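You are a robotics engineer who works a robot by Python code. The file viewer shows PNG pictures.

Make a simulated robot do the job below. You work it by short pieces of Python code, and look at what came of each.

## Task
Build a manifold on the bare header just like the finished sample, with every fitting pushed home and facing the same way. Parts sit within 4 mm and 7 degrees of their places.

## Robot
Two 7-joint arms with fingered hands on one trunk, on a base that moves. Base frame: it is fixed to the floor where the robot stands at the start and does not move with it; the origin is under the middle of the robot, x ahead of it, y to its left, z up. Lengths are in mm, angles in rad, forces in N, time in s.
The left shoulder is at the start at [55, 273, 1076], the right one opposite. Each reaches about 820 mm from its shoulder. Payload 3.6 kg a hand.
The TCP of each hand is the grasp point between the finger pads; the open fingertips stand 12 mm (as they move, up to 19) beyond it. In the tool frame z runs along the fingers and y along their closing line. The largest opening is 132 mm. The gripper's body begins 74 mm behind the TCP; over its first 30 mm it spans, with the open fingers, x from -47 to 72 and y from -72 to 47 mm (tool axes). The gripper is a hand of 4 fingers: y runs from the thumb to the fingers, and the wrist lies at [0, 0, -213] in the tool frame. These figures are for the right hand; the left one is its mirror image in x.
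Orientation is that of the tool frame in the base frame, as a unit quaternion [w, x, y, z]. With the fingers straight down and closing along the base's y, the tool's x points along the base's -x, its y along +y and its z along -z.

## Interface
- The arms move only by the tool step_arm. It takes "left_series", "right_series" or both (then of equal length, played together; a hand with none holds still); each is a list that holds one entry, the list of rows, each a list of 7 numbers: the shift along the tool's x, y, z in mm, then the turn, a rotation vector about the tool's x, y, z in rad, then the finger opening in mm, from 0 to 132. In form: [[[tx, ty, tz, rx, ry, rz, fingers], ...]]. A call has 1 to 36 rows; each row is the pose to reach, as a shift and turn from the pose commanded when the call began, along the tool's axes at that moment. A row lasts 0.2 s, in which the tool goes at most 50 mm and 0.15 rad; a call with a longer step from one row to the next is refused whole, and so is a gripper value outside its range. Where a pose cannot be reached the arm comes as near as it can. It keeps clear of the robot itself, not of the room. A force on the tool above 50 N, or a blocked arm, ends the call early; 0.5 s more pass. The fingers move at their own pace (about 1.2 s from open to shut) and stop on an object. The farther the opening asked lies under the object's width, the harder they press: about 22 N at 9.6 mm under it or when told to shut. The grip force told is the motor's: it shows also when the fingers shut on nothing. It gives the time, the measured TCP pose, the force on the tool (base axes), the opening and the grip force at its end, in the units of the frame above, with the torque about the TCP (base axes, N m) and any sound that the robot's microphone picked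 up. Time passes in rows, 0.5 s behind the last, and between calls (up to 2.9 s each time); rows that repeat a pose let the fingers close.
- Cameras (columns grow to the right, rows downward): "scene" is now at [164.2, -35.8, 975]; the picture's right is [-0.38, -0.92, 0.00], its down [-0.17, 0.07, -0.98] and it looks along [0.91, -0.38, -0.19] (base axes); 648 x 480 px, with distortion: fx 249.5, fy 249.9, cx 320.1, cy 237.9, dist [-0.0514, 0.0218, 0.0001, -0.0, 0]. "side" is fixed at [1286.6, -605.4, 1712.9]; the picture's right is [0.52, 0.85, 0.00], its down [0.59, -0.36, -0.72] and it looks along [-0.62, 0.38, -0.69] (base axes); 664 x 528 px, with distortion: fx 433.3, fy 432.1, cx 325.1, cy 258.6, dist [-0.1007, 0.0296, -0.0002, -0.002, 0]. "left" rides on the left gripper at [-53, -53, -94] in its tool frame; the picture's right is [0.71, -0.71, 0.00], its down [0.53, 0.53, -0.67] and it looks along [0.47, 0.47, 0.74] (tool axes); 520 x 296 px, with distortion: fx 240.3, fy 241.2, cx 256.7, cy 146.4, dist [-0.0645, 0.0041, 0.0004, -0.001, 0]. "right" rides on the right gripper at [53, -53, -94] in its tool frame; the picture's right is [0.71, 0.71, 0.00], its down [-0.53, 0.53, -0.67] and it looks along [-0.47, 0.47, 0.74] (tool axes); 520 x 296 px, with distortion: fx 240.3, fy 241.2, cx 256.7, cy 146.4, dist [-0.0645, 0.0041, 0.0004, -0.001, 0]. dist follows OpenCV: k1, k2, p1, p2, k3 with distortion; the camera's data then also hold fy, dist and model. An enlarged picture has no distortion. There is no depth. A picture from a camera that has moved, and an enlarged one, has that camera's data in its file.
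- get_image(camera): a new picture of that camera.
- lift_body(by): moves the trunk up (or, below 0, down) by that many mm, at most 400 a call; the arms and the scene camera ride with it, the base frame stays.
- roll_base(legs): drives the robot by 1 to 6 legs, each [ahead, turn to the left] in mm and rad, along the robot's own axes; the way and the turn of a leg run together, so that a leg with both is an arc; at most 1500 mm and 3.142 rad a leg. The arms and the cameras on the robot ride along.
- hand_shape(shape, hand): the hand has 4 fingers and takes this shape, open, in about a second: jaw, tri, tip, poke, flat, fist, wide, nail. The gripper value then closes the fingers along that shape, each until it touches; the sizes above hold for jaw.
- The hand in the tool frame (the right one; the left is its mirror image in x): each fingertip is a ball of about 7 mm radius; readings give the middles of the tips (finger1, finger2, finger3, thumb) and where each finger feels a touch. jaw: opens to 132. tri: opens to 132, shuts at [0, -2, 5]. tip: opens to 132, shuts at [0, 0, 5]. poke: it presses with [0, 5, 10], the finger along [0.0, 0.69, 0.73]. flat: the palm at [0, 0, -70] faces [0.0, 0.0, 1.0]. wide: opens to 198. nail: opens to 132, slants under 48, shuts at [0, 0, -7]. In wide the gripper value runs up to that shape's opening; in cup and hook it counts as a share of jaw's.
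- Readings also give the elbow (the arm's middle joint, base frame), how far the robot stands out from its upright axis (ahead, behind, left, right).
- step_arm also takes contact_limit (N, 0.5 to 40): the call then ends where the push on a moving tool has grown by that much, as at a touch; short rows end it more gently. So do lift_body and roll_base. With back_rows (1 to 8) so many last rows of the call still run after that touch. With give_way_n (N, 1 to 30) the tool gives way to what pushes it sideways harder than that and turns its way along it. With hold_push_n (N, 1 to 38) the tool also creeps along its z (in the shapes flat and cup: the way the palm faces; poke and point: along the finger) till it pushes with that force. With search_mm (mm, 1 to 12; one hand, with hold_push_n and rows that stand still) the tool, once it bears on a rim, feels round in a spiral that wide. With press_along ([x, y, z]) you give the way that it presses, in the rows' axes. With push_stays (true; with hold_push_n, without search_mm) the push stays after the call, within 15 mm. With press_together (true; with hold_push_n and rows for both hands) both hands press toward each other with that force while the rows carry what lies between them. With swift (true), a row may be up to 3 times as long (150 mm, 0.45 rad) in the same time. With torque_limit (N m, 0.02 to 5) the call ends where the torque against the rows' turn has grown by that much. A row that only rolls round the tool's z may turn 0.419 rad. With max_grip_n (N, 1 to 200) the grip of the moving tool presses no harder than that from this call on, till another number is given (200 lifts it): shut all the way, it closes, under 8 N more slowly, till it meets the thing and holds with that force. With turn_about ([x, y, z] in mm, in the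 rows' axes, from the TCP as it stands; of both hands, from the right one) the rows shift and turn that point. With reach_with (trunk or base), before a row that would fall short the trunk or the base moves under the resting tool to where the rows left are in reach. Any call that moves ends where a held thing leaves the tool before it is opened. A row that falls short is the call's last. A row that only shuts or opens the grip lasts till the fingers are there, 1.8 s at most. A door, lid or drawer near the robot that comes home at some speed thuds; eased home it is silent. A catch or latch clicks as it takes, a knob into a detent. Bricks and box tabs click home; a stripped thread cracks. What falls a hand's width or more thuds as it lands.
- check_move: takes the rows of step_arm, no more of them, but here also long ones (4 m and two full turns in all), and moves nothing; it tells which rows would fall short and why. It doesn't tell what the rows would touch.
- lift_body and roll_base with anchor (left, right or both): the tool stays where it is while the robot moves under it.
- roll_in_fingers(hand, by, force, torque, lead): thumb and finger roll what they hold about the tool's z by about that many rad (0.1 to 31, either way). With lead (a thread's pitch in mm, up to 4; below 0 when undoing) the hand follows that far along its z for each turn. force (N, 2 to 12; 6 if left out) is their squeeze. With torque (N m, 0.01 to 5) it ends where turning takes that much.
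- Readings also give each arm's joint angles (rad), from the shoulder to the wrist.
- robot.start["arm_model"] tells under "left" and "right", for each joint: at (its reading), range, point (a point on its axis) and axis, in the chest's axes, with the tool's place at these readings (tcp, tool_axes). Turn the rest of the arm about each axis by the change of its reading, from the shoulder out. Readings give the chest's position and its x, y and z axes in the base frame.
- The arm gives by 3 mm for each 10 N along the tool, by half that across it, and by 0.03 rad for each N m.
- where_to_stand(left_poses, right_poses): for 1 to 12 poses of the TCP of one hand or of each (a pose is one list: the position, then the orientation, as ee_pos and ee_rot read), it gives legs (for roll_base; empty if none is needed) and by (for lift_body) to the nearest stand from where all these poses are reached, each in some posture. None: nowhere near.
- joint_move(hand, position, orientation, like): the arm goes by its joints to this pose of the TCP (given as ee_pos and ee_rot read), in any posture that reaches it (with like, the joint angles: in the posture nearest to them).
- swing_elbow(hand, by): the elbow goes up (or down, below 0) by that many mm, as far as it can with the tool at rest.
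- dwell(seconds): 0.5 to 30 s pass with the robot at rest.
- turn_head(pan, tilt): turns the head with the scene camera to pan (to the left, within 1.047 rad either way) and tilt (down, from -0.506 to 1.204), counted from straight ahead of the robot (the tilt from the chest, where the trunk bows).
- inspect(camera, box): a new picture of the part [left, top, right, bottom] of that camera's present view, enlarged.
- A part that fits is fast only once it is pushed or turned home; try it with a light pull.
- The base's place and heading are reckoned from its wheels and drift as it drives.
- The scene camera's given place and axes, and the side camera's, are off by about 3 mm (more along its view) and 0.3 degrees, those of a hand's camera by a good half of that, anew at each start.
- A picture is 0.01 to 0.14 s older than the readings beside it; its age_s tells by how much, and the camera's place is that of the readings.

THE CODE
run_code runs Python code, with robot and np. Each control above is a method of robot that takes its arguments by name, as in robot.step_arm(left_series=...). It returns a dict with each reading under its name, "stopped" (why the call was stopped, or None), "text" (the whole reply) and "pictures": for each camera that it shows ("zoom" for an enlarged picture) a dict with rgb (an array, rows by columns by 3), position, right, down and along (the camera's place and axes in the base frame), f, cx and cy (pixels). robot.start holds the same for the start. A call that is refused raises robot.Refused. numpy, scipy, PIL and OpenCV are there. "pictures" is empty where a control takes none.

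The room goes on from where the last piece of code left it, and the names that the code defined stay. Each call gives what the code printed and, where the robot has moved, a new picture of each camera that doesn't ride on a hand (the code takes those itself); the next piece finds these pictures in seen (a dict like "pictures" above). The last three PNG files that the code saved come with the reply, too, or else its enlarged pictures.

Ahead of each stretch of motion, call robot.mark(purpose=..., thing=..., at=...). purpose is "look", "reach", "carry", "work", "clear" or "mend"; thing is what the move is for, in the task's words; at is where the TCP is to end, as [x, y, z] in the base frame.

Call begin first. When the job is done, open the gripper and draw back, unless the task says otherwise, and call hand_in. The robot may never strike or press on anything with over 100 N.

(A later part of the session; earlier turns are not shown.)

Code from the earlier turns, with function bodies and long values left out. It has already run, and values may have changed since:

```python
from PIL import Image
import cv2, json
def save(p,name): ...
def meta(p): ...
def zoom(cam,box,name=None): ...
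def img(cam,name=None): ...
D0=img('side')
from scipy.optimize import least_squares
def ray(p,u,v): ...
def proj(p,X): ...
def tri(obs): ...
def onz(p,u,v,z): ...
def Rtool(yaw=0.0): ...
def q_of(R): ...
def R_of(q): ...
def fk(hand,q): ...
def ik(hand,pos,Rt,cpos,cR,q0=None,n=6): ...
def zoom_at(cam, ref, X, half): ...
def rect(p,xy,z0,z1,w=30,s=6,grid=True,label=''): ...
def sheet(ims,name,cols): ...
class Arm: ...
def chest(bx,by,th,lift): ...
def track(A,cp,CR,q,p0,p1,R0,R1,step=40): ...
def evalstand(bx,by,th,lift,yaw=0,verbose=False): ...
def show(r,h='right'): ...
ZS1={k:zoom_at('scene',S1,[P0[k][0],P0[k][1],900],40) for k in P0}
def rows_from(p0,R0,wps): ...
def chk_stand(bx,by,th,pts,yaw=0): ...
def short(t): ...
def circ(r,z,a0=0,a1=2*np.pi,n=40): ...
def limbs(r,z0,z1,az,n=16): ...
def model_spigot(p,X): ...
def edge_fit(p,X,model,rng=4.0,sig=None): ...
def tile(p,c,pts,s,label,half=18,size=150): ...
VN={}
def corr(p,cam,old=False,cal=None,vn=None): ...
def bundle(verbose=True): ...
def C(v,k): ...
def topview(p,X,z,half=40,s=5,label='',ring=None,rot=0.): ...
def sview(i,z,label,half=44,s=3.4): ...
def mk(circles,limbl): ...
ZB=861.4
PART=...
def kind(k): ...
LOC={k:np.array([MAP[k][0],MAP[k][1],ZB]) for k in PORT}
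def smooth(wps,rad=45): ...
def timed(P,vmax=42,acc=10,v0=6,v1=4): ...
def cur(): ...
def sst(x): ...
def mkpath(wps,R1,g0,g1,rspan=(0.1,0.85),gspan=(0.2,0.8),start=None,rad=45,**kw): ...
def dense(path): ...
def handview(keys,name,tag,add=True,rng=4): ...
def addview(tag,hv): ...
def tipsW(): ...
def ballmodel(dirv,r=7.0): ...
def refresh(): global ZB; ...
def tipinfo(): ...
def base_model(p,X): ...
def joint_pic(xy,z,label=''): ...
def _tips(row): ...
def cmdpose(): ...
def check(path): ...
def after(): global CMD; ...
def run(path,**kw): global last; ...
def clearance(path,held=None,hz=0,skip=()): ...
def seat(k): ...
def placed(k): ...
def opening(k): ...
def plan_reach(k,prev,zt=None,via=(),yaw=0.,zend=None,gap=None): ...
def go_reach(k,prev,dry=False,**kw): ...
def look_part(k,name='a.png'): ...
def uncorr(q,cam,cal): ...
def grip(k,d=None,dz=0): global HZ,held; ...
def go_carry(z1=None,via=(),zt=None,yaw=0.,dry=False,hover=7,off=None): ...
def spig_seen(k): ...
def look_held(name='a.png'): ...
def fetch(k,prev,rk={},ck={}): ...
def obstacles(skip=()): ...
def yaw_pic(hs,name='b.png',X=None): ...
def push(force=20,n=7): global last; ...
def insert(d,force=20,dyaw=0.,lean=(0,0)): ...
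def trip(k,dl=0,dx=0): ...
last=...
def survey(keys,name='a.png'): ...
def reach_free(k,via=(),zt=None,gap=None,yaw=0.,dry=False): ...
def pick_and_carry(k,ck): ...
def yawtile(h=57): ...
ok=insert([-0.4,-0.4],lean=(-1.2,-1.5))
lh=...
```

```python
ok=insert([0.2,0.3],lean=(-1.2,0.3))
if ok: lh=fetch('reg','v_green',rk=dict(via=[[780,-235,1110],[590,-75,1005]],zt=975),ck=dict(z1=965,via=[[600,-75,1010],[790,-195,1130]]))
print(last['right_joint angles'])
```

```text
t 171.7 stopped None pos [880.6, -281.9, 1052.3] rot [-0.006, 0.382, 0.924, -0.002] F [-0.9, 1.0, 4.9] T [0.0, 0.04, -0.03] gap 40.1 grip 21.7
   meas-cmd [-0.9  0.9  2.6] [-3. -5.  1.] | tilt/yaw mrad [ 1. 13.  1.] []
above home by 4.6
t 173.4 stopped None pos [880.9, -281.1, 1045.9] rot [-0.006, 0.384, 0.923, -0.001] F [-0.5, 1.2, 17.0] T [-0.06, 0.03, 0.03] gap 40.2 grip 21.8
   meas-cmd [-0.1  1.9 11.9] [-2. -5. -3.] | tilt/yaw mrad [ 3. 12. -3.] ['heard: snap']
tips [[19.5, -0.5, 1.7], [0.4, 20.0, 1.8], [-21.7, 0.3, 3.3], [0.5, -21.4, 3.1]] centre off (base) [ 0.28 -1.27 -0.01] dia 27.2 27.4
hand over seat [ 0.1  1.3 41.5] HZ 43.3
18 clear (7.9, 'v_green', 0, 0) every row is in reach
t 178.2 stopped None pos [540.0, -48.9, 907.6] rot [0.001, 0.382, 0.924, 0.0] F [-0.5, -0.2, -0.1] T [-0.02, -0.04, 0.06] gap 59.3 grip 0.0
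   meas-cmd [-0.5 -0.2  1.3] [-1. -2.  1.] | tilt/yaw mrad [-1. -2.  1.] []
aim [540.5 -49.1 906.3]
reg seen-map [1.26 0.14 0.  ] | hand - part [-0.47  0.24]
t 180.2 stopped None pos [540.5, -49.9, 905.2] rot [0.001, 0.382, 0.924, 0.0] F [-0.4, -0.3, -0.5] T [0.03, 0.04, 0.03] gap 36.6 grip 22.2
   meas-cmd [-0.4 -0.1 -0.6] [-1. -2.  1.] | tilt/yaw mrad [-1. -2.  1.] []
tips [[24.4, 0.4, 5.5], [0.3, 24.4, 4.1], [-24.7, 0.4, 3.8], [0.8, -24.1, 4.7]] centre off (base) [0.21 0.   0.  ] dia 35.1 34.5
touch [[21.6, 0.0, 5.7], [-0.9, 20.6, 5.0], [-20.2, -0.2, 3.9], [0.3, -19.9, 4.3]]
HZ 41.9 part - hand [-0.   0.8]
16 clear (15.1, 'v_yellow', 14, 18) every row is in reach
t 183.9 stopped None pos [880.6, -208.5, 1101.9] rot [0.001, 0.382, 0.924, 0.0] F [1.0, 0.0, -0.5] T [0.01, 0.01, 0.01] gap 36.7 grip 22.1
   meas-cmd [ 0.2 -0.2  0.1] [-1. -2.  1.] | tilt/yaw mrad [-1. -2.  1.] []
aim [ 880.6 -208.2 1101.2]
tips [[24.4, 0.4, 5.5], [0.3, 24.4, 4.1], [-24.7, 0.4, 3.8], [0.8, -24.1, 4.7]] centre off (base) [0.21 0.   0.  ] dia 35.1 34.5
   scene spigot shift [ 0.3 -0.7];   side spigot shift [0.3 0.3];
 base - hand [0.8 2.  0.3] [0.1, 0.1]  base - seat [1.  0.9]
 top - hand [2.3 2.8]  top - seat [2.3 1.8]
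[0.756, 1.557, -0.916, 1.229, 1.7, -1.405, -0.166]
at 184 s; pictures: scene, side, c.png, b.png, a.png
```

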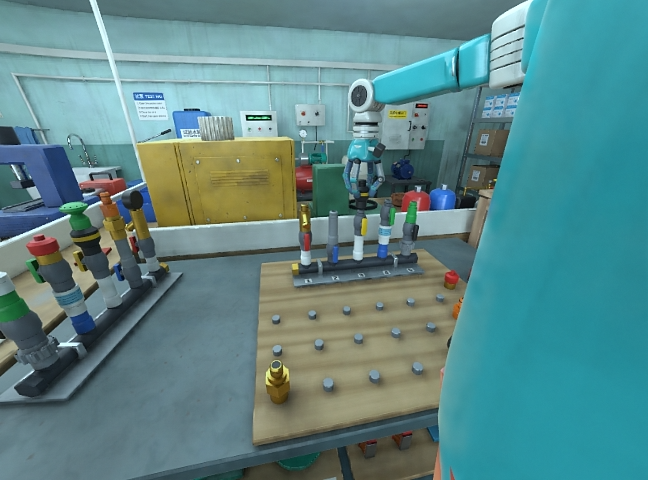

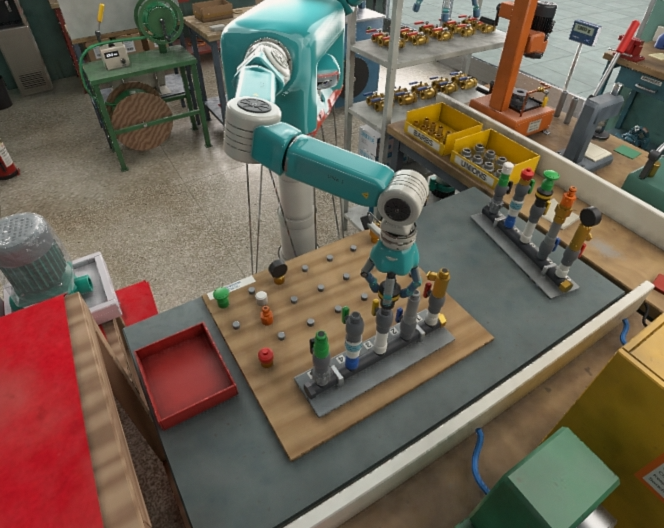

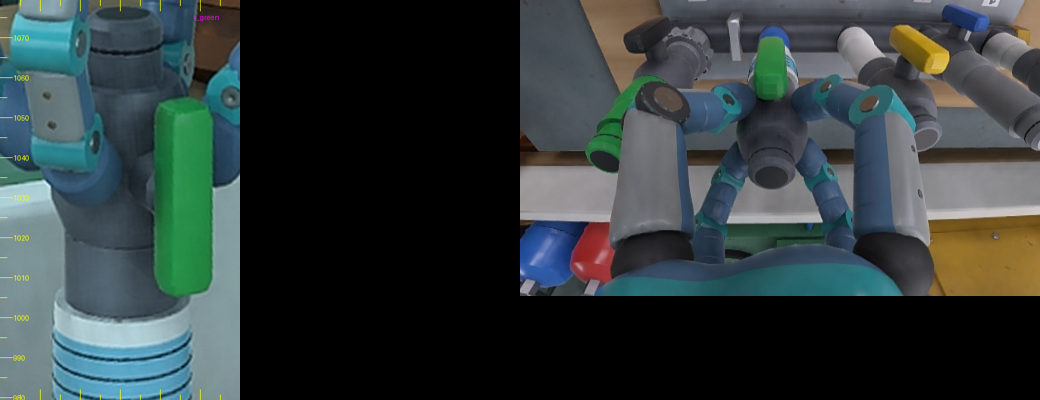

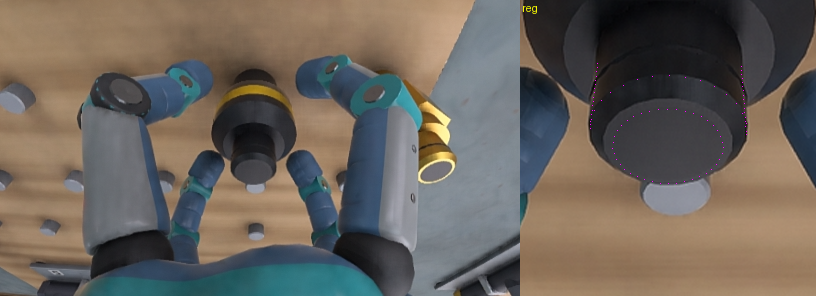

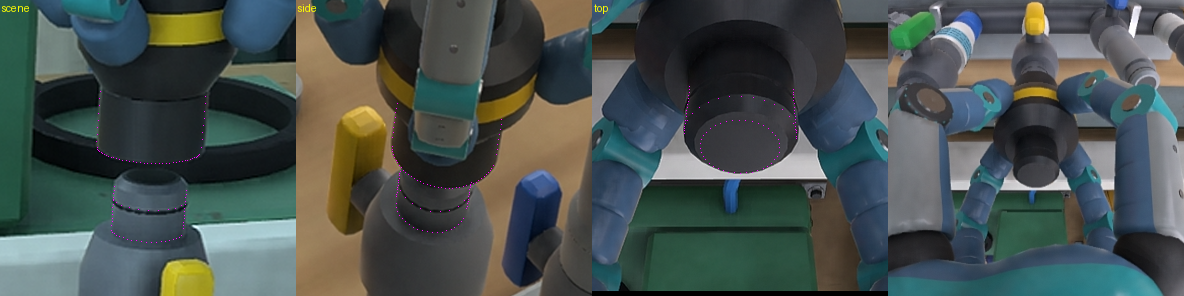

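```python
ok=insert([-0.7,-1.0])
if ok: lh=fetch('hex','reg',rk=dict(via=[[785,-150,1135],[590,5,1020]],zt=985,gap=42),ck=dict(z1=990,via=[[600,5,1035],[790,-110,1155]]))
if lh: yawtile(46)
print(last['right_joint angles'])
```

```text
t 185.7 stopped None pos [880.8, -207.8, 1080.2] rot [0.001, 0.382, 0.924, 0.0] F [-0.3, 0.4, -0.2] T [0.0, 0.01, -0.02] gap 36.6 grip 22.0
   meas-cmd [1.1 1.5 0.4] [-1. -2.  1.] | tilt/yaw mrad [-1. -2.  1.] []
above home by 2.0
t 187.2 stopped None pos [881.0, -207.7, 1077.5] rot [0.004, 0.383, 0.924, 0.003] F [-0.2, -0.6, 19.9] T [-0.06, 0.03, 0.02] gap 37.2 grip 21.5
   meas-cmd [ 1.2  1.5 11.5] [  2. -10.  -0.] | tilt/yaw mrad [  2. -10.  -0.] ['heard: snap']
tips [[23.4, 0.5, 4.1], [0.2, 23.9, 4.5], [-24.7, 0.4, 3.8], [0.8, -24.1, 4.7]] centre off (base) [ 0.39 -0.53  0.  ] dia 34.1 34.0
hand over seat [ 0.5 -0.3 41.2] HZ 41.9
18 clear (6.5, 'hex', 15, 8) every row is in reach
t 192.2 stopped None pos [540.1, 31.1, 930.1] rot [0.001, 0.381, 0.924, -0.001] F [0.9, 0.0, -0.6] T [0.03, 0.01, -0.01] gap 42.5 grip 0.0
   meas-cmd [-0.3  0.3 -0.1] [-2. -1.  3.] | tilt/yaw mrad [-3. -1.  3.] []
aim [540.4  30.8 930.8]
hex seen-map [-0.07  1.55  0.  ] | hand - part [-0.32  0.27]
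t 194.5 stopped None pos [541.7, 29.4, 930.7] rot [0.001, 0.381, 0.924, -0.001] F [0.0, -0.2, 0.7] T [0.0, 0.0, 0.0] gap 20.3 grip 16.0
   meas-cmd [ 1.1 -0.7  0.8] [-2. -1.  3.] | tilt/yaw mrad [-3. -1.  3.] []
tips [[14.9, 0.6, 2.9], [-0.5, 17.0, 3.3], [-11.0, 0.6, 1.7], [0.3, -9.9, 2.5]] centre off (base) [ 1.12  3.89 -0.01] dia 11.9 12.9
touch [[10.7, 0.8, 3.4], [1.1, 13.1, 3.7], [-7.9, 0.7, 1.4], [1.1, -5.8, 2.4]]
HZ 67.4 part - hand [-1.3  1.4]
16 clear (15.2, 'riser_g', 14, 18) every row is in reach
t 198.2 stopped None pos [882.6, -134.5, 1127.8] rot [0.001, 0.381, 0.924, -0.002] F [-1.0, -0.1, -1.9] T [-0.02, -0.03, 0.03] gap 20.2 grip 22.1
   meas-cmd [ 0.7 -0.6  1. ] [-5. -1.  3.] | tilt/yaw mrad [-4. -0.  3.] []
aim [ 881.7 -134.  1126.7]
tips [[13.9, 0.1, 2.9], [-0.5, 17.0, 3.3], [-11.0, 0.6, 1.7], [0.3, -9.9, 2.5]] centre off (base) [ 1.47  3.54 -0.02] dia 10.9 12.9
   scene spigot shift [0.3 0.6];   side spigot shift [0.1 0.3];
 base - hand [-0.4  3.3  0.9] [0.3, 0.3]  base - seat [1.8 1. ]
 top - hand [2.5 4.4]  top - seat [4.7 2.4]
[0.925, 1.424, -0.901, 1.203, 1.597, -1.546, -0.035]
at 198 s; pictures: scene, side, b.png, a.png, c2.png
```

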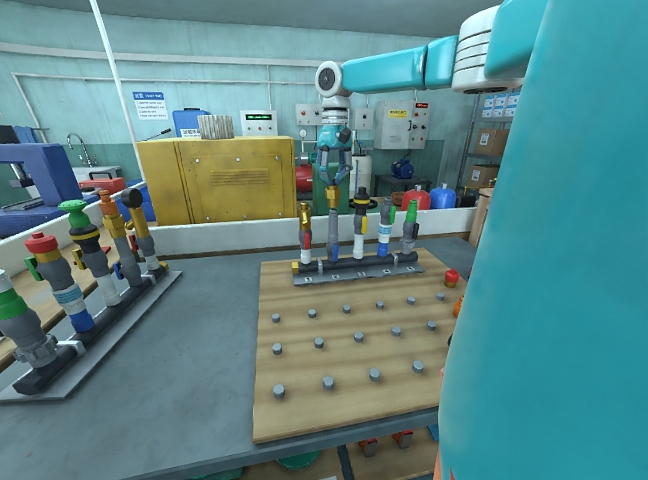

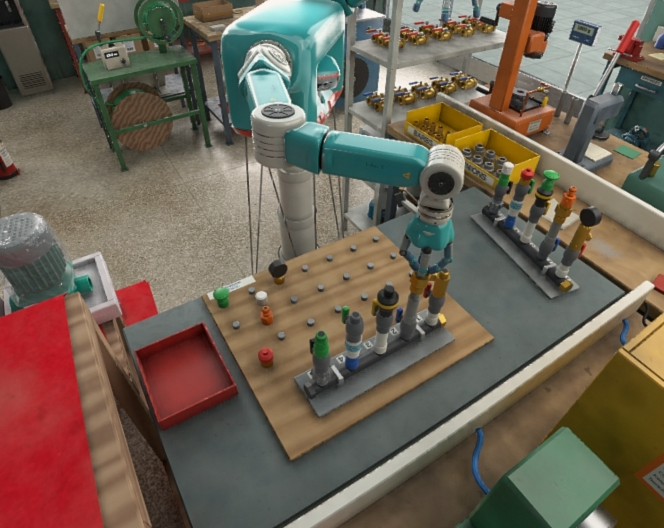

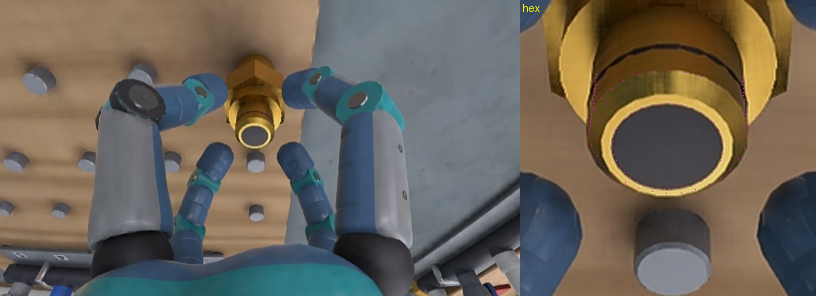

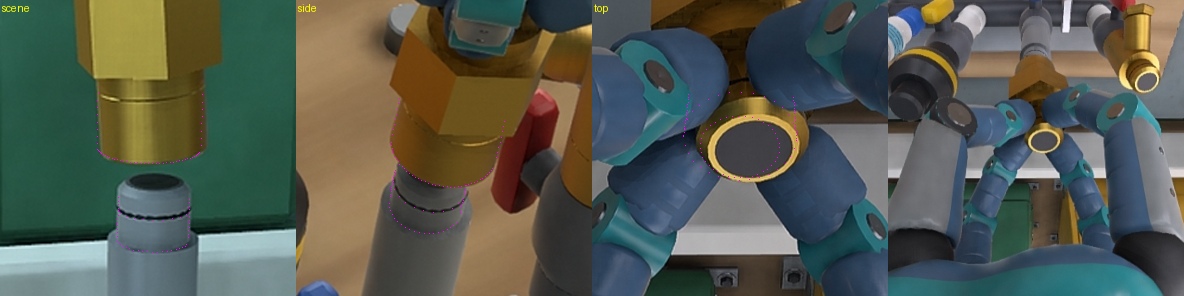

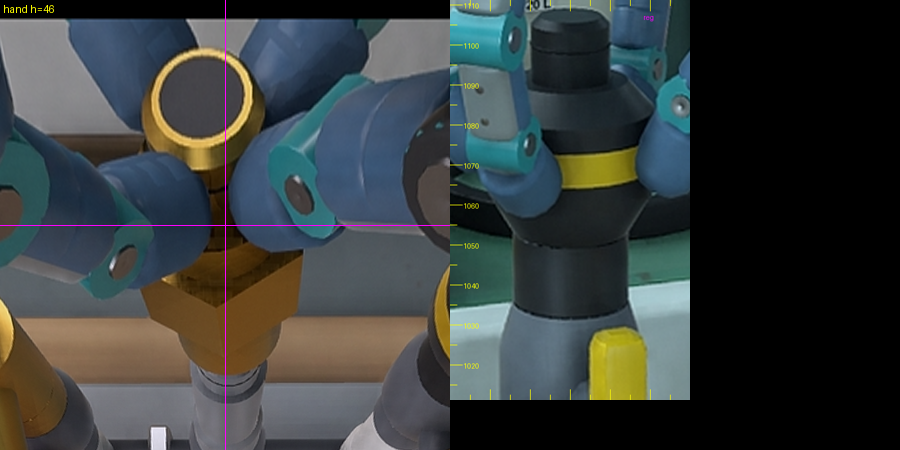

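```python
ok=insert([-1.6,-1.0],lean=(2.9,2.8),dyaw=0.03)
ims=[]
for k in ('orange','vent','cap','rose','gauge'):
    p=corr(ZS1[k],'scene',True,vn=VN['S1']); ims.append(rect(p,LOC[k],853,943,w=28,s=5,label=k))
sheet(ims,'a.png',5)
ims=[]
for hh in (22,26,30):
    p=corr(zoom_at('side',D0,LOC['orange']+[0,0,25],44),'side'); ims.append(topview(p,LOC['orange'],ZB+hh,half=28,s=8,label=f'h={hh}',ring=[16.2]))
sheet(ims,'b.png',3)
```

```text
t 199.9 stopped None pos [877.5, -137.4, 1108.3] rot [0.011, 0.369, 0.929, 0.028] F [-0.2, 0.5, 2.7] T [0.05, 0.02, -0.01] gap 20.2 grip 22.1
   meas-cmd [-0.2  0.3  2.5] [ 3. -2. -1.] | tilt/yaw mrad [ 43. -42.  29.] []
above home by 4.6
t 201.8 stopped None pos [877.2, -137.0, 1101.2] rot [0.014, 0.37, 0.928, 0.03] F [0.1, -1.1, 16.9] T [0.05, 0.04, 0.02] gap 21.4 grip 21.4
   meas-cmd [-0.7  0.4 11.2] [ 5. -9. -4.] | tilt/yaw mrad [ 45. -49.  27.] ['heard: snap']
tips [[14.4, -0.6, 0.6], [0.4, 17.1, 2.8], [-11.1, -0.4, 1.2], [0.0, -9.2, 1.9]] centre off (base) [1.51 4.   0.25] dia 11.5 12.3
hand over seat [-3.2 -4.4 64.9] HZ 67.4
at 202 s; pictures: scene, side, c.png, a.png, b.png
```

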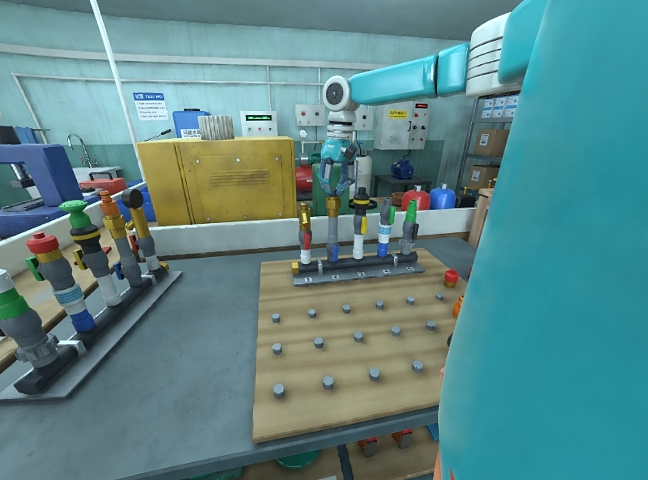

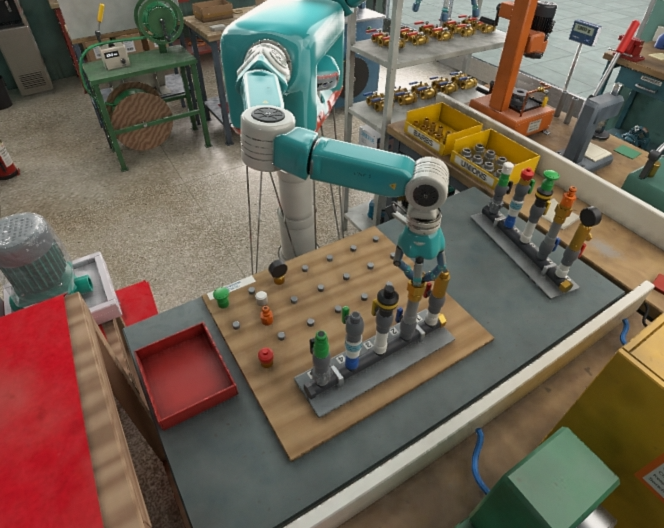

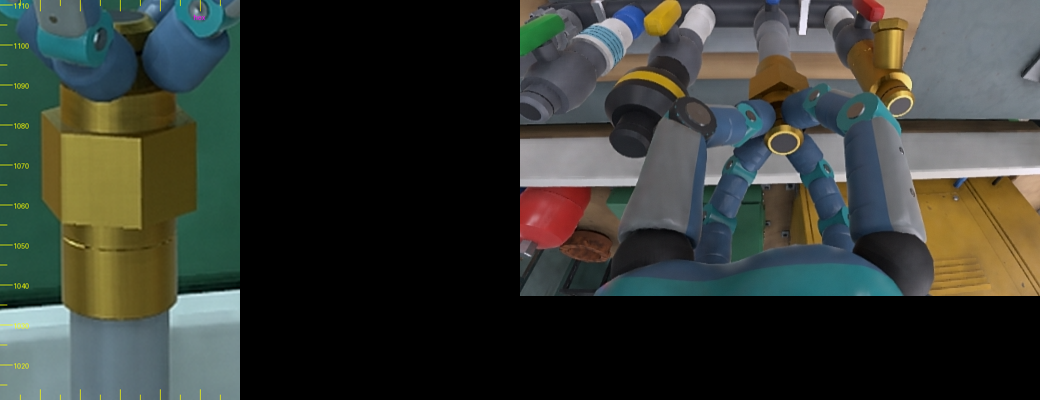

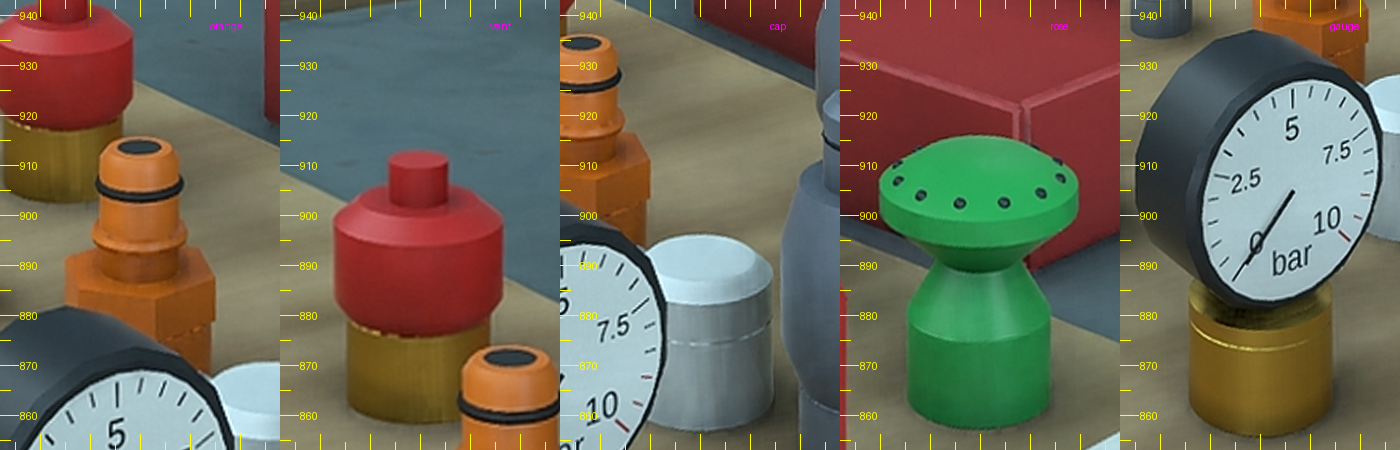

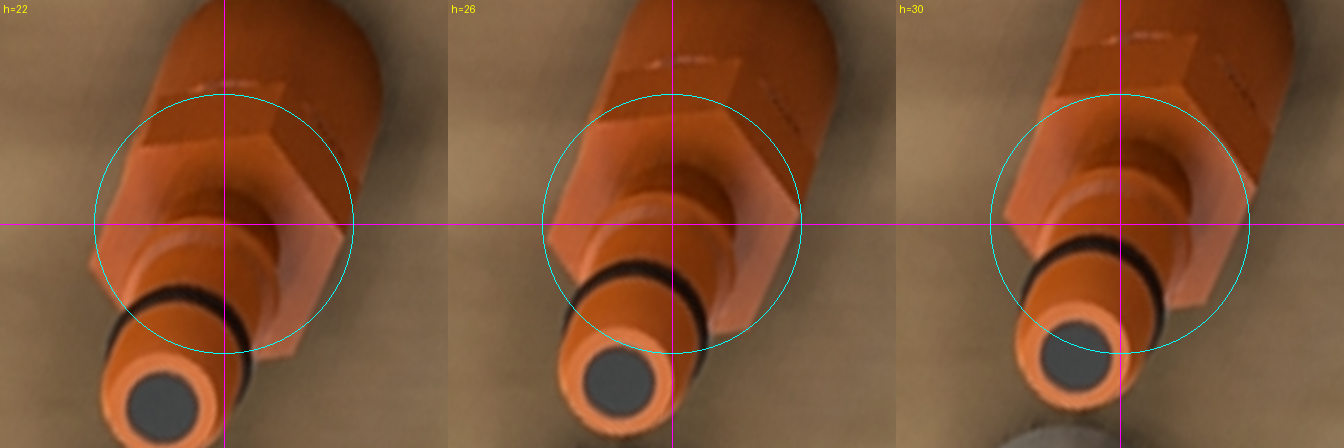

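```python
_obs0=obstacles
def obstacles(skip=()):
    ob=_obs0(skip)
    for x in (541,626,711):
        for y in (31,-49,-129,-209,-288,-368,-448): ob.append(('peg',x,y,9,ZB+12.5))
    return ob
PART['cap']=(28,0,14,28,15); PART['vent']=(48,0,17,33.6,27); PART['orange']=(50,0,16,29,21.5); PART['rose']=(49,0,19.5,28,13.5); PART['gauge']=(71,0,24,28,14)
def clearance_nopeg(*a,**k): return clearance(*a,**k)
_clear0=clearance
def clearance(path,held=None,hz=0,skip=()):
    return _clear0(path,held,hz,tuple(skip)) if held is None else _clear_held(path,held,hz,skip)
def _clear_held(path,held,hz,skip):
    global obstacles
    keep=obstacles; obstacles=_obs0
    try: return _clear0(path,held,hz,tuple(skip))
    finally: obstacles=keep
lh=fetch('cap','hex',rk=dict(via=[[785,-195,1135]],zt=950,gap=46),ck=dict(z1=955,via=[[795,-358,1100]]))
print(last['right_joint angles'])
```

```text
18 clear (1.4, 'hex', 0, 4) every row is in reach
NOT RUN
[0.817, 1.459, -0.878, 1.285, 1.611, -1.403, -0.04]
at 202 s; pictures: scene, side
```

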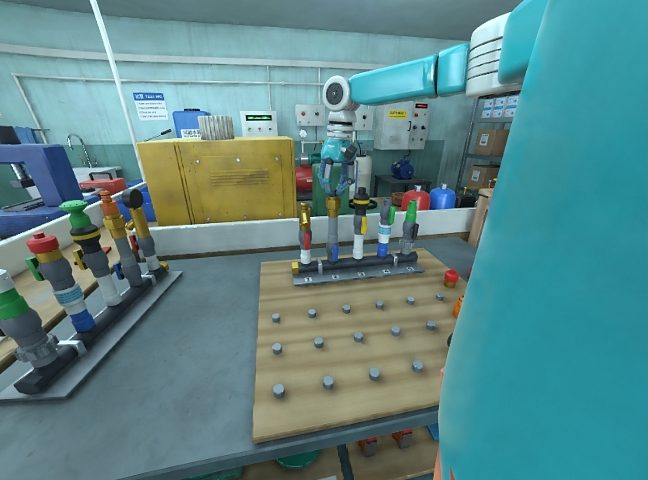

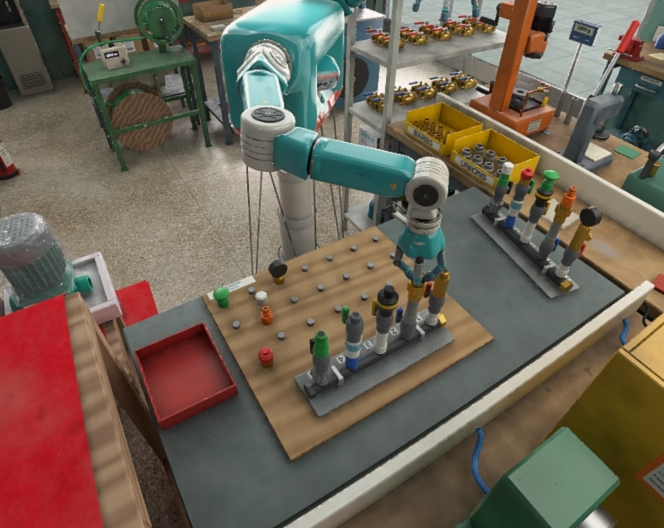

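```python
OPEN={'hex':48,'rose':58,'gauge':60,'cap':46,'orange':48,'vent':52}
def opening(k): return OPEN.get(k,PART[kind(k)][3]+18)
lh=fetch('cap','hex',rk=dict(via=[[785,-195,1135]],zt=950),ck=dict(z1=955,via=[[795,-358,1100]]))
print(last['right_joint angles'])
```

```text
18 clear (2.1, 'gauge', 15, 2) every row is in reach
NOT RUN
[0.817, 1.459, -0.878, 1.285, 1.611, -1.403, -0.04]
at 202 s; pictures: scene, side
```

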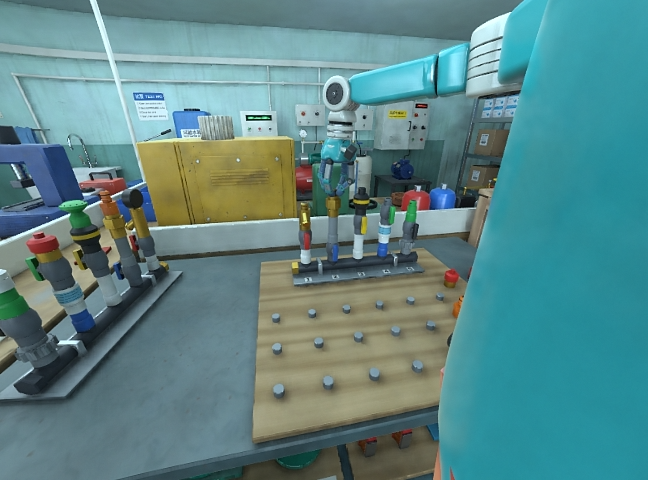

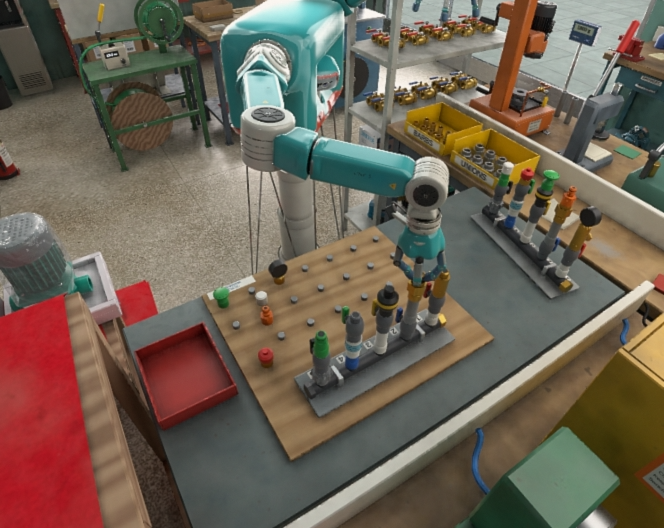

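```python
_obs00=_obs0
def _obs0(skip=()):
    ob=[o for o in _obs00(skip) if o[0]!='gauge']
    if 'gauge' not in skip:
        p=LOC['gauge']; ob.append(('gauge',p[0],p[1],14,p[2]+24))
        for dx in (-6.5,6.5):
            for dy,t in ((-19,62),(-10,70),(0,71),(10,70),(19,62)): ob.append(('gauge',p[0]+dx,p[1]+dy,5,p[2]+t))
    return ob
if go_reach('gauge','hex',via=[[785,-175,1135],[600,-266,1010]],zt=975):
    Rp=img('right'); Image.fromarray(Rp['rgb']).resize((1040,592),Image.LANCZOS).save('b.png'); print('hand - part',(cur()[0]-LOC['gauge']).round(1))
    X=LOC['gauge']; ims=[]
    for cam,ref in (('right',Rp),('side',D0)):
        p=corr(zoom_at(cam,corr(ref,cam),X,50),cam); c,pts,sc,s_=edge_fit(p,X,base_model,rng=3); print(cam,(onz(p,*c,X[2])-X).round(1)); ims.append(tile(p,c,pts,s_,cam,half=40,size=296))
    sheet(ims,'a.png',2)
print(last['right_joint angles'])
```

```text
18 clear (4.4, 'hex', 0, 4) every row is in reach
t 206.7 stopped None pos [541.2, -288.3, 884.0] rot [-0.001, 0.382, 0.924, -0.002] F [-0.4, 0.5, -0.4] T [-0.02, 0.0, 0.0] gap 59.9 grip 0.1
   meas-cmd [ 0.4 -0.1  1. ] [-3.  3.  1.] | tilt/yaw mrad [-3.  3.  1.] []
aim [ 541.1 -288.3  882.3]
hand - part [ 0.1  0.  20.7]
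right [ 1.5 -1.   0. ]
side [ 0.  -0.4  0. ]
[0.117, 1.693, -1.389, 2.227, 0.538, -0.599, 1.152]
at 207 s; pictures: scene, side, b.png, a.png
```

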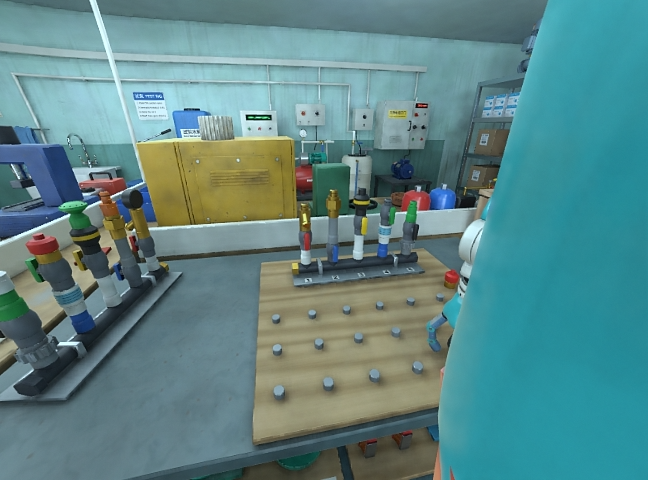

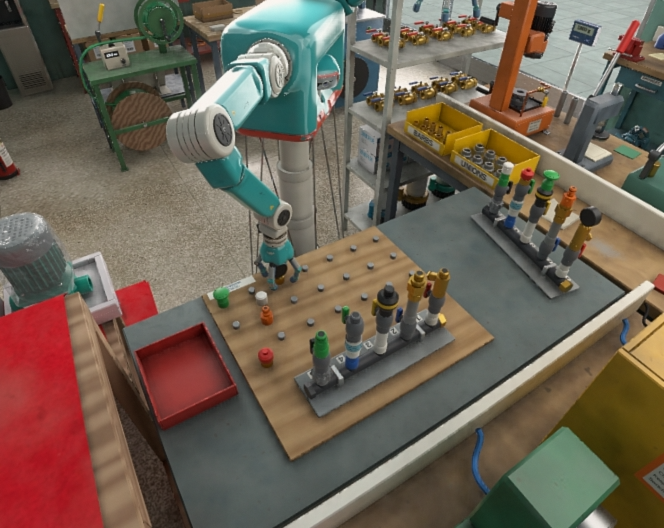

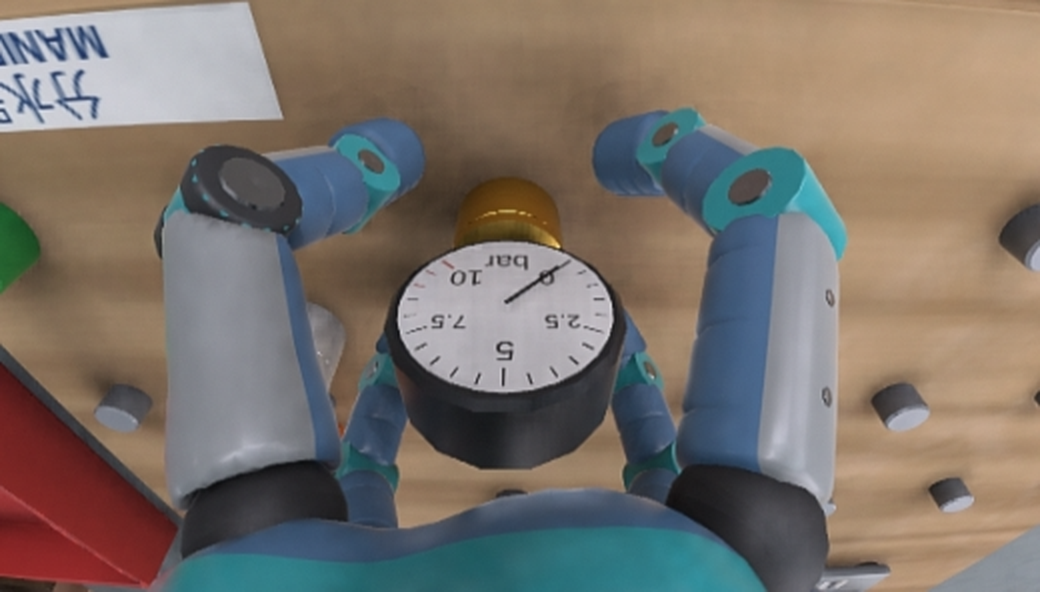

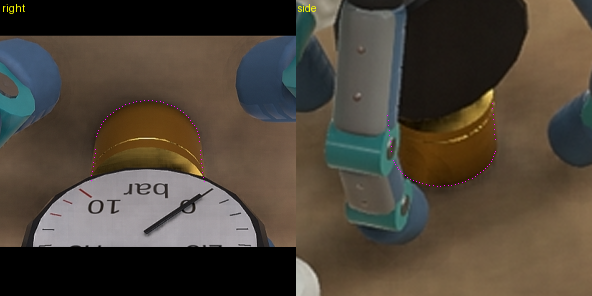

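```python
G0=corr(zoom_at('right',corr(Rp,'right'),LOC['gauge']+[-10,0,47],70),'right')
def dial_fit(p,X0,R0_=np.eye(3)):
    # pose (shift xy, lean, yaw) of the white dial face
    im=p['rgb'].astype(float); m=((im.min(2)>120)&(im.max(2)-im.min(2)<30)).astype(np.uint8)
    n,lab=cv2.connectedComponents(m); u,v=proj(p,X0+[-10.5,0,47])[0]; best=max(range(1,n),key=lambda i:(lab[int(v)-40:int(v)+40,int(u)-60:int(u)+60]==i).sum())
    cnt=max(cv2.findContours((lab==best).astype(np.uint8),cv2.RETR_EXTERNAL,cv2.CHAIN_APPROX_NONE)[0],key=len); hull=cv2.convexHull(cnt)
    mm=np.zeros_like(m); cv2.fillPoly(mm,[hull],1); pts=max(cv2.findContours(mm,cv2.RETR_EXTERNAL,cv2.CHAIN_APPROX_NONE)[0],key=len)[::4,0].astype(float)
    D=np.array([ray(p,*q)[1] for q in pts]); o=np.array(p['position'])
    def res(x):
        n_=np.array([np.cos(x[3])*np.cos(x[4]),np.sin(x[3])*np.cos(x[4]),np.sin(x[4])]); c=x[:3]; P=o+D*(((c-o)@n_)/(D@n_))[:,None]
        return np.linalg.norm(P-c,axis=1)-21.0
    s=least_squares(res,np.r_[X0+[-10.5,0,47],0,0]); return (s.x[:3]-X0).round(1),np.degrees(s.x[3:]).round(1),s.fun.std().round(2)
print('before',dial_fit(G0,LOC['gauge']))
grip('gauge',d=[0.2,-0.6],dz=-1.2)
Rp=img('right'); Image.fromarray(Rp['rgb']).resize((1040,592),Image.LANCZOS).save('b.png')
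G1=corr(zoom_at('right',corr(Rp,'right'),LOC['gauge']+[-10,0,47],70),'right'); print('after',dial_fit(G1,LOC['gauge']))
```

```text
before (array([-9.2, -1.1, 45.5]), array([0.2, 0.1]), np.float64(0.07))
t 208.8 stopped None pos [541.2, -289.7, 880.4] rot [-0.001, 0.382, 0.924, -0.002] F [-0.6, -0.2, 0.6] T [0.01, -0.01, 0.0] gap 25.1 grip 21.5
   meas-cmd [ 0.2 -0.8 -1.5] [-3.  3.  1.] | tilt/yaw mrad [-3.  3.  1.] []
tips [[18.7, -0.5, 4.7], [-0.2, 18.5, 4.9], [-17.0, 0.3, 4.4], [0.1, -16.8, 4.5]] centre off (base) [-0.   1.2 -0. ] dia 21.7 21.3
touch [[15.2, 1.1, 5.2], [1.0, 14.8, 4.8], [-12.1, 0.9, 3.1], [0.5, -13.4, 4.4]]
HZ 17.1 part - hand [-0.1  1.4]
after (array([-8.2,  1.7, 44. ]), array([-0.1, -1.2]), np.float64(0.43))
at 209 s; pictures: scene, side, b.png
```

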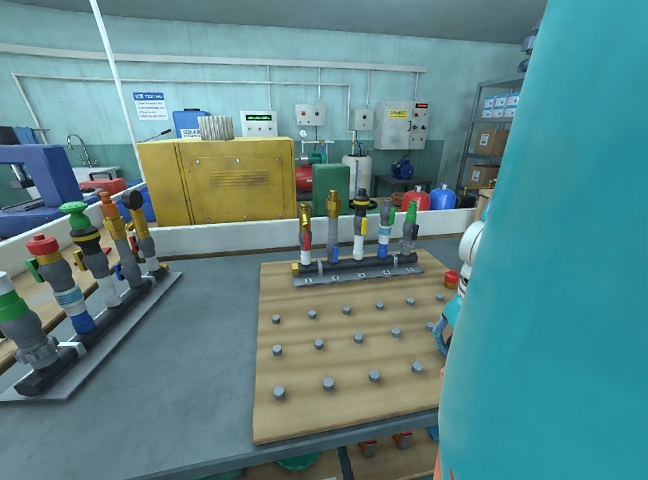

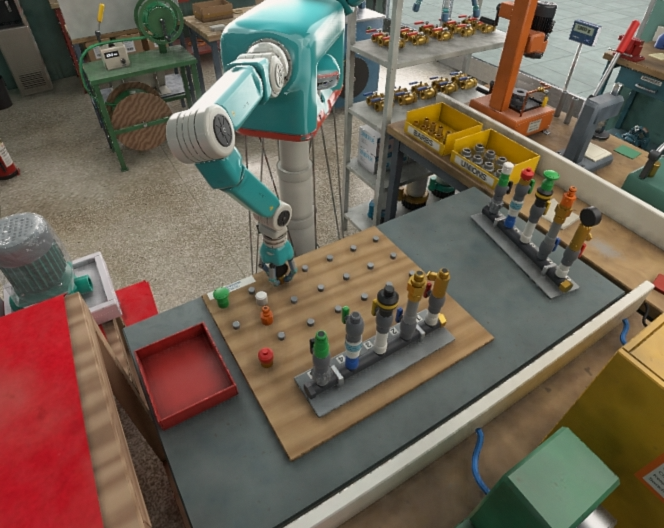

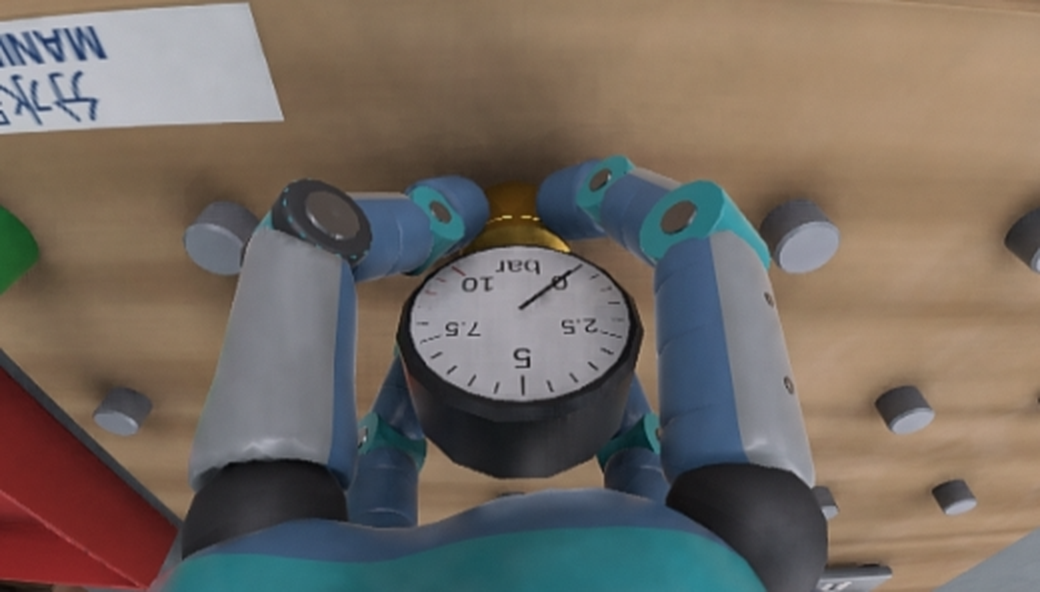

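```python
if go_carry(z1=950,via=[[610,-255,1000],[790,-65,1125]]):
    lh=look_held()
    Rp=img('right'); G2=corr(zoom_at('right',corr(Rp,'right'),lh['base']+[-10,0,47],70),'right'); print('dial',dial_fit(G2,lh['base']))
    Sp=img('scene'); p=corr(zoom_at('scene',corr(Sp,'scene'),lh['base']+[0,0,25],40),'scene'); 
    sheet([rect(p,seat('gauge'),1040,1160,w=40,s=5,label='gauge'),Image.fromarray(G2['rgb'])],'b.png',2)
```

```text
17 clear (15.3, 'ystr', 15, 18) every row is in reach
t 212.7 stopped None pos [881.1, -59.5, 1099.6] rot [-0.001, 0.382, 0.924, -0.002] F [0.4, 0.5, -1.1] T [0.01, -0.04, -0.01] gap 25.2 grip 21.6
   meas-cmd [ 0.8 -0.7  0.5] [-3.  3.  1.] | tilt/yaw mrad [-3.  3.  1.] []
aim [ 880.3  -58.9 1099.3]
tips [[18.7, -0.5, 4.7], [-0.2, 18.5, 4.9], [-17.0, 0.3, 4.4], [0.1, -16.8, 4.5]] centre off (base) [-0.   1.2 -0. ] dia 21.7 21.3
   scene spigot shift [ 0.  -0.6];   side spigot shift [0.2 0.3];
 base - hand [ 0.5  2.6 -0.5] [0.2, 0.2]  base - seat [1.4 0.6]
dial (array([14.6, -7.6, 20.6]), array([ 25.4, -20.4]), np.float64(1.67))
at 213 s; pictures: scene, side, a.png, b.png
```

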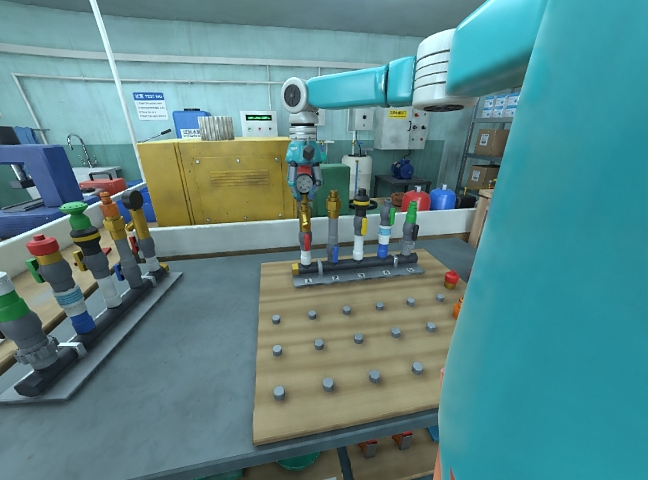

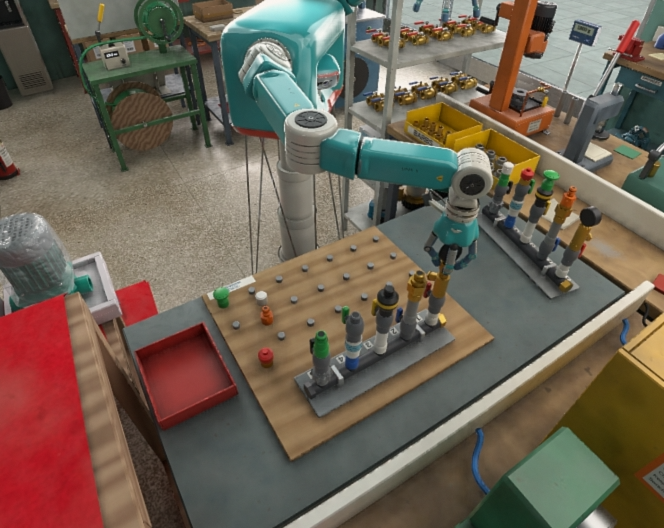

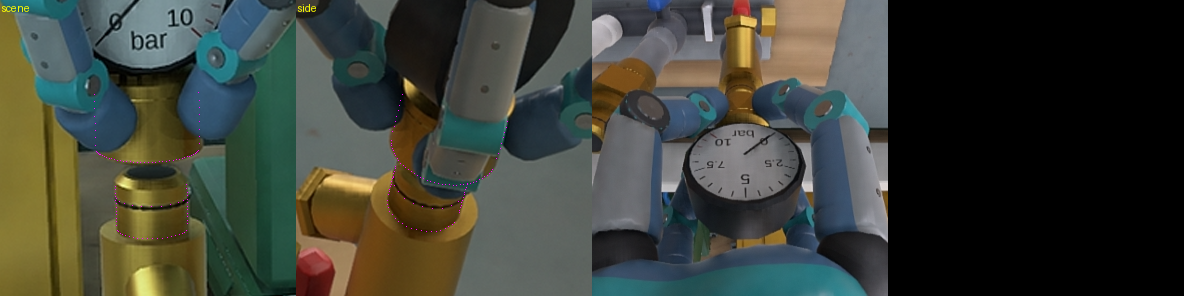

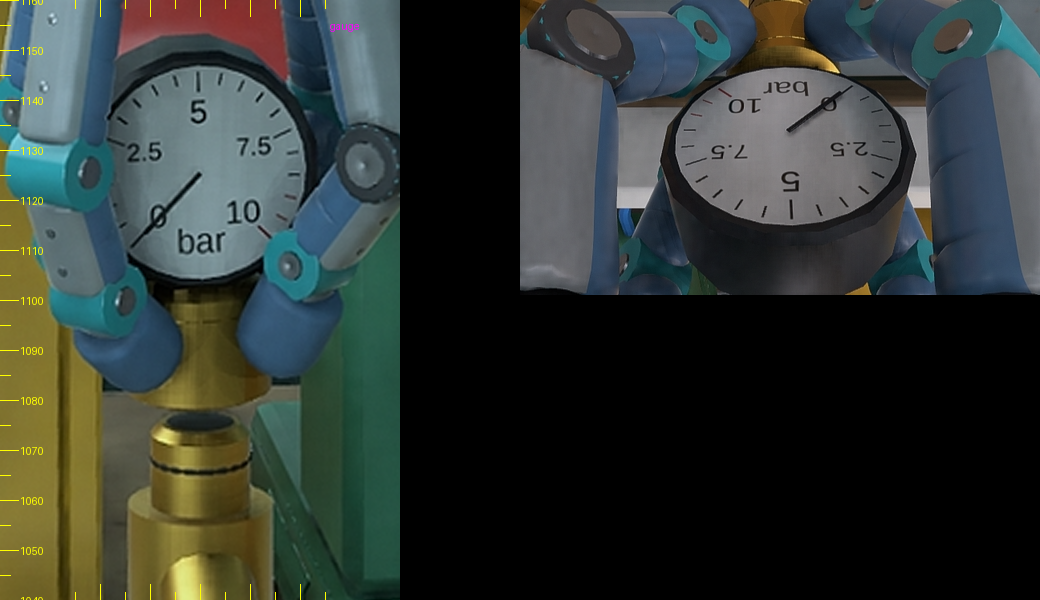

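```python
G2b=dict(G2); G2b['rgb']=np.clip(G2['rgb'].astype(float)*1.55,0,255).astype(np.uint8)
print(dial_fit(G2b,lh['base']))
for nm,G,X in (('peg',G0,LOC['gauge']),('now',G2,lh['base'])):
    pass
sheet([topview(G0,LOC['gauge'],ZB+47,half=35,s=6,label='on peg'),topview(G2,lh['base'],lh['base'][2]+47,half=35,s=6,label='now')],'a.png',2)
```

```text
(array([-10.9,   1.6,  44.4]), array([0.4, 0.6]), np.float64(0.08))
at 213 s; pictures: a.png
```

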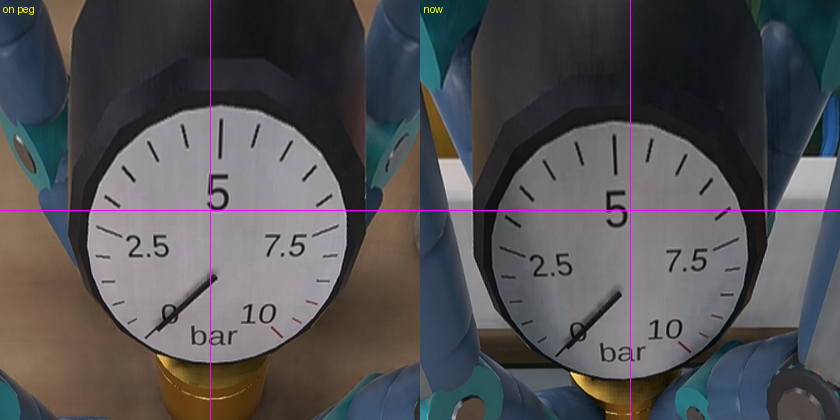

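```python
ok=insert([-1.0,-0.4],lean=(0,2.6))
if ok: lh=fetch('cap','gauge',rk=dict(via=[[785,-140,1150]],zt=950),ck=dict(z1=955,via=[[795,-358,1100]]))
print(last['right_joint angles'])
```

```text
t 214.4 stopped None pos [879.2, -59.5, 1078.1] rot [-0.007, 0.383, 0.924, 0.015] F [1.0, -0.1, -0.3] T [-0.03, -0.03, 0.01] gap 24.3 grip 22.1
   meas-cmd [-0.1  0.3 -0. ] [-3.  1. -0.] | tilt/yaw mrad [33.  1. -0.] []
above home by 1.8
t 215.9 stopped None pos [879.2, -59.7, 1076.0] rot [-0.005, 0.383, 0.923, 0.019] F [0.6, -1.5, 18.8] T [-0.04, 0.03, -0.05] gap 26.3 grip 21.3
   meas-cmd [-0.   0.5 12.7] [ 3. -5. -1.] | tilt/yaw mrad [39. -5. -1.] ['heard: snap']
tips [[19.4, 0.3, 3.7], [-0.5, 19.1, 4.5], [-15.5, 0.2, 4.5], [0.5, -16.0, 3.8]] centre off (base) [-0.28  2.47  0.09] dia 20.9 21.1
hand over seat [-1.  -2.1 16.9] HZ 17.1
20 clear (6.7, 'gauge', 2, 4) every row is in reach
t 221.3 stopped None pos [586.1, -359.5, 883.2] rot [0.001, 0.383, 0.924, 0.0] F [0.8, 0.6, 0.3] T [0.05, -0.01, 0.01] gap 46.1 grip 0.1
   meas-cmd [1.  0.1 0.2] [-1. -2. -1.] | tilt/yaw mrad [-1. -2. -0.] []
aim [ 584.9 -359.6  883.3]
cap seen-map [0.94 0.64 0.  ] | hand - part [1.24 0.14]
t 223.2 stopped None pos [582.8, -360.6, 883.2] rot [0.001, 0.383, 0.924, 0.001] F [-0.7, 0.1, 0.6] T [0.0, 0.01, 0.0] gap 25.5 grip 15.1
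   meas-cmd [-0.7 -0.4 -0.4] [ 1. -3. -1.] | tilt/yaw mrad [ 1. -3. -0.] []
tips [[18.2, 0.4, 5.1], [-0.3, 19.3, 4.5], [-18.2, 0.0, 4.2], [0.0, -17.0, 5.7]] centre off (base) [0.81 0.81 0.  ] dia 22.4 22.3
touch [[13.9, -0.3, 4.0], [0.6, 15.5, 4.2], [-14.6, 0.4, 4.7], [0.0, -14.0, 3.3]]
HZ 19.9 part - hand [2.1 1. ]
14 clear (15.3, 'short_g', 12, 18) every row is in reach
t 226.5 stopped None pos [878.7, -357.9, 1092.0] rot [0.001, 0.383, 0.924, 0.0] F [-0.5, -0.5, 0.6] T [-0.01, 0.01, -0.01] gap 25.7 grip 16.5
   meas-cmd [ 0.   0.3 -1. ] [-1. -2. -0.] | tilt/yaw mrad [-1. -2. -0.] []
aim [ 878.8 -358.3 1093.4]
tips [[17.3, 0.0, 3.7], [-0.3, 19.3, 4.5], [-18.2, 0.0, 4.2], [-0.7, -16.4, 3.8]] centre off (base) [1.34 0.71 0.  ] dia 21.5 21.7
   scene spigot shift [0.6 0.5];   side spigot shift [-0.9  0.2];
 base - hand [1.8 1.3 1.8] [0.3, 0.3]  base - seat [-0.3  0.7]
 top - hand [-0.   0.4]  top - seat [-2.2 -0.2]
[0.527, 1.737, -0.991, 1.061, 1.981, -1.255, -0.567]
at 226 s; pictures: scene, side, c.png, b.png, a.png
```

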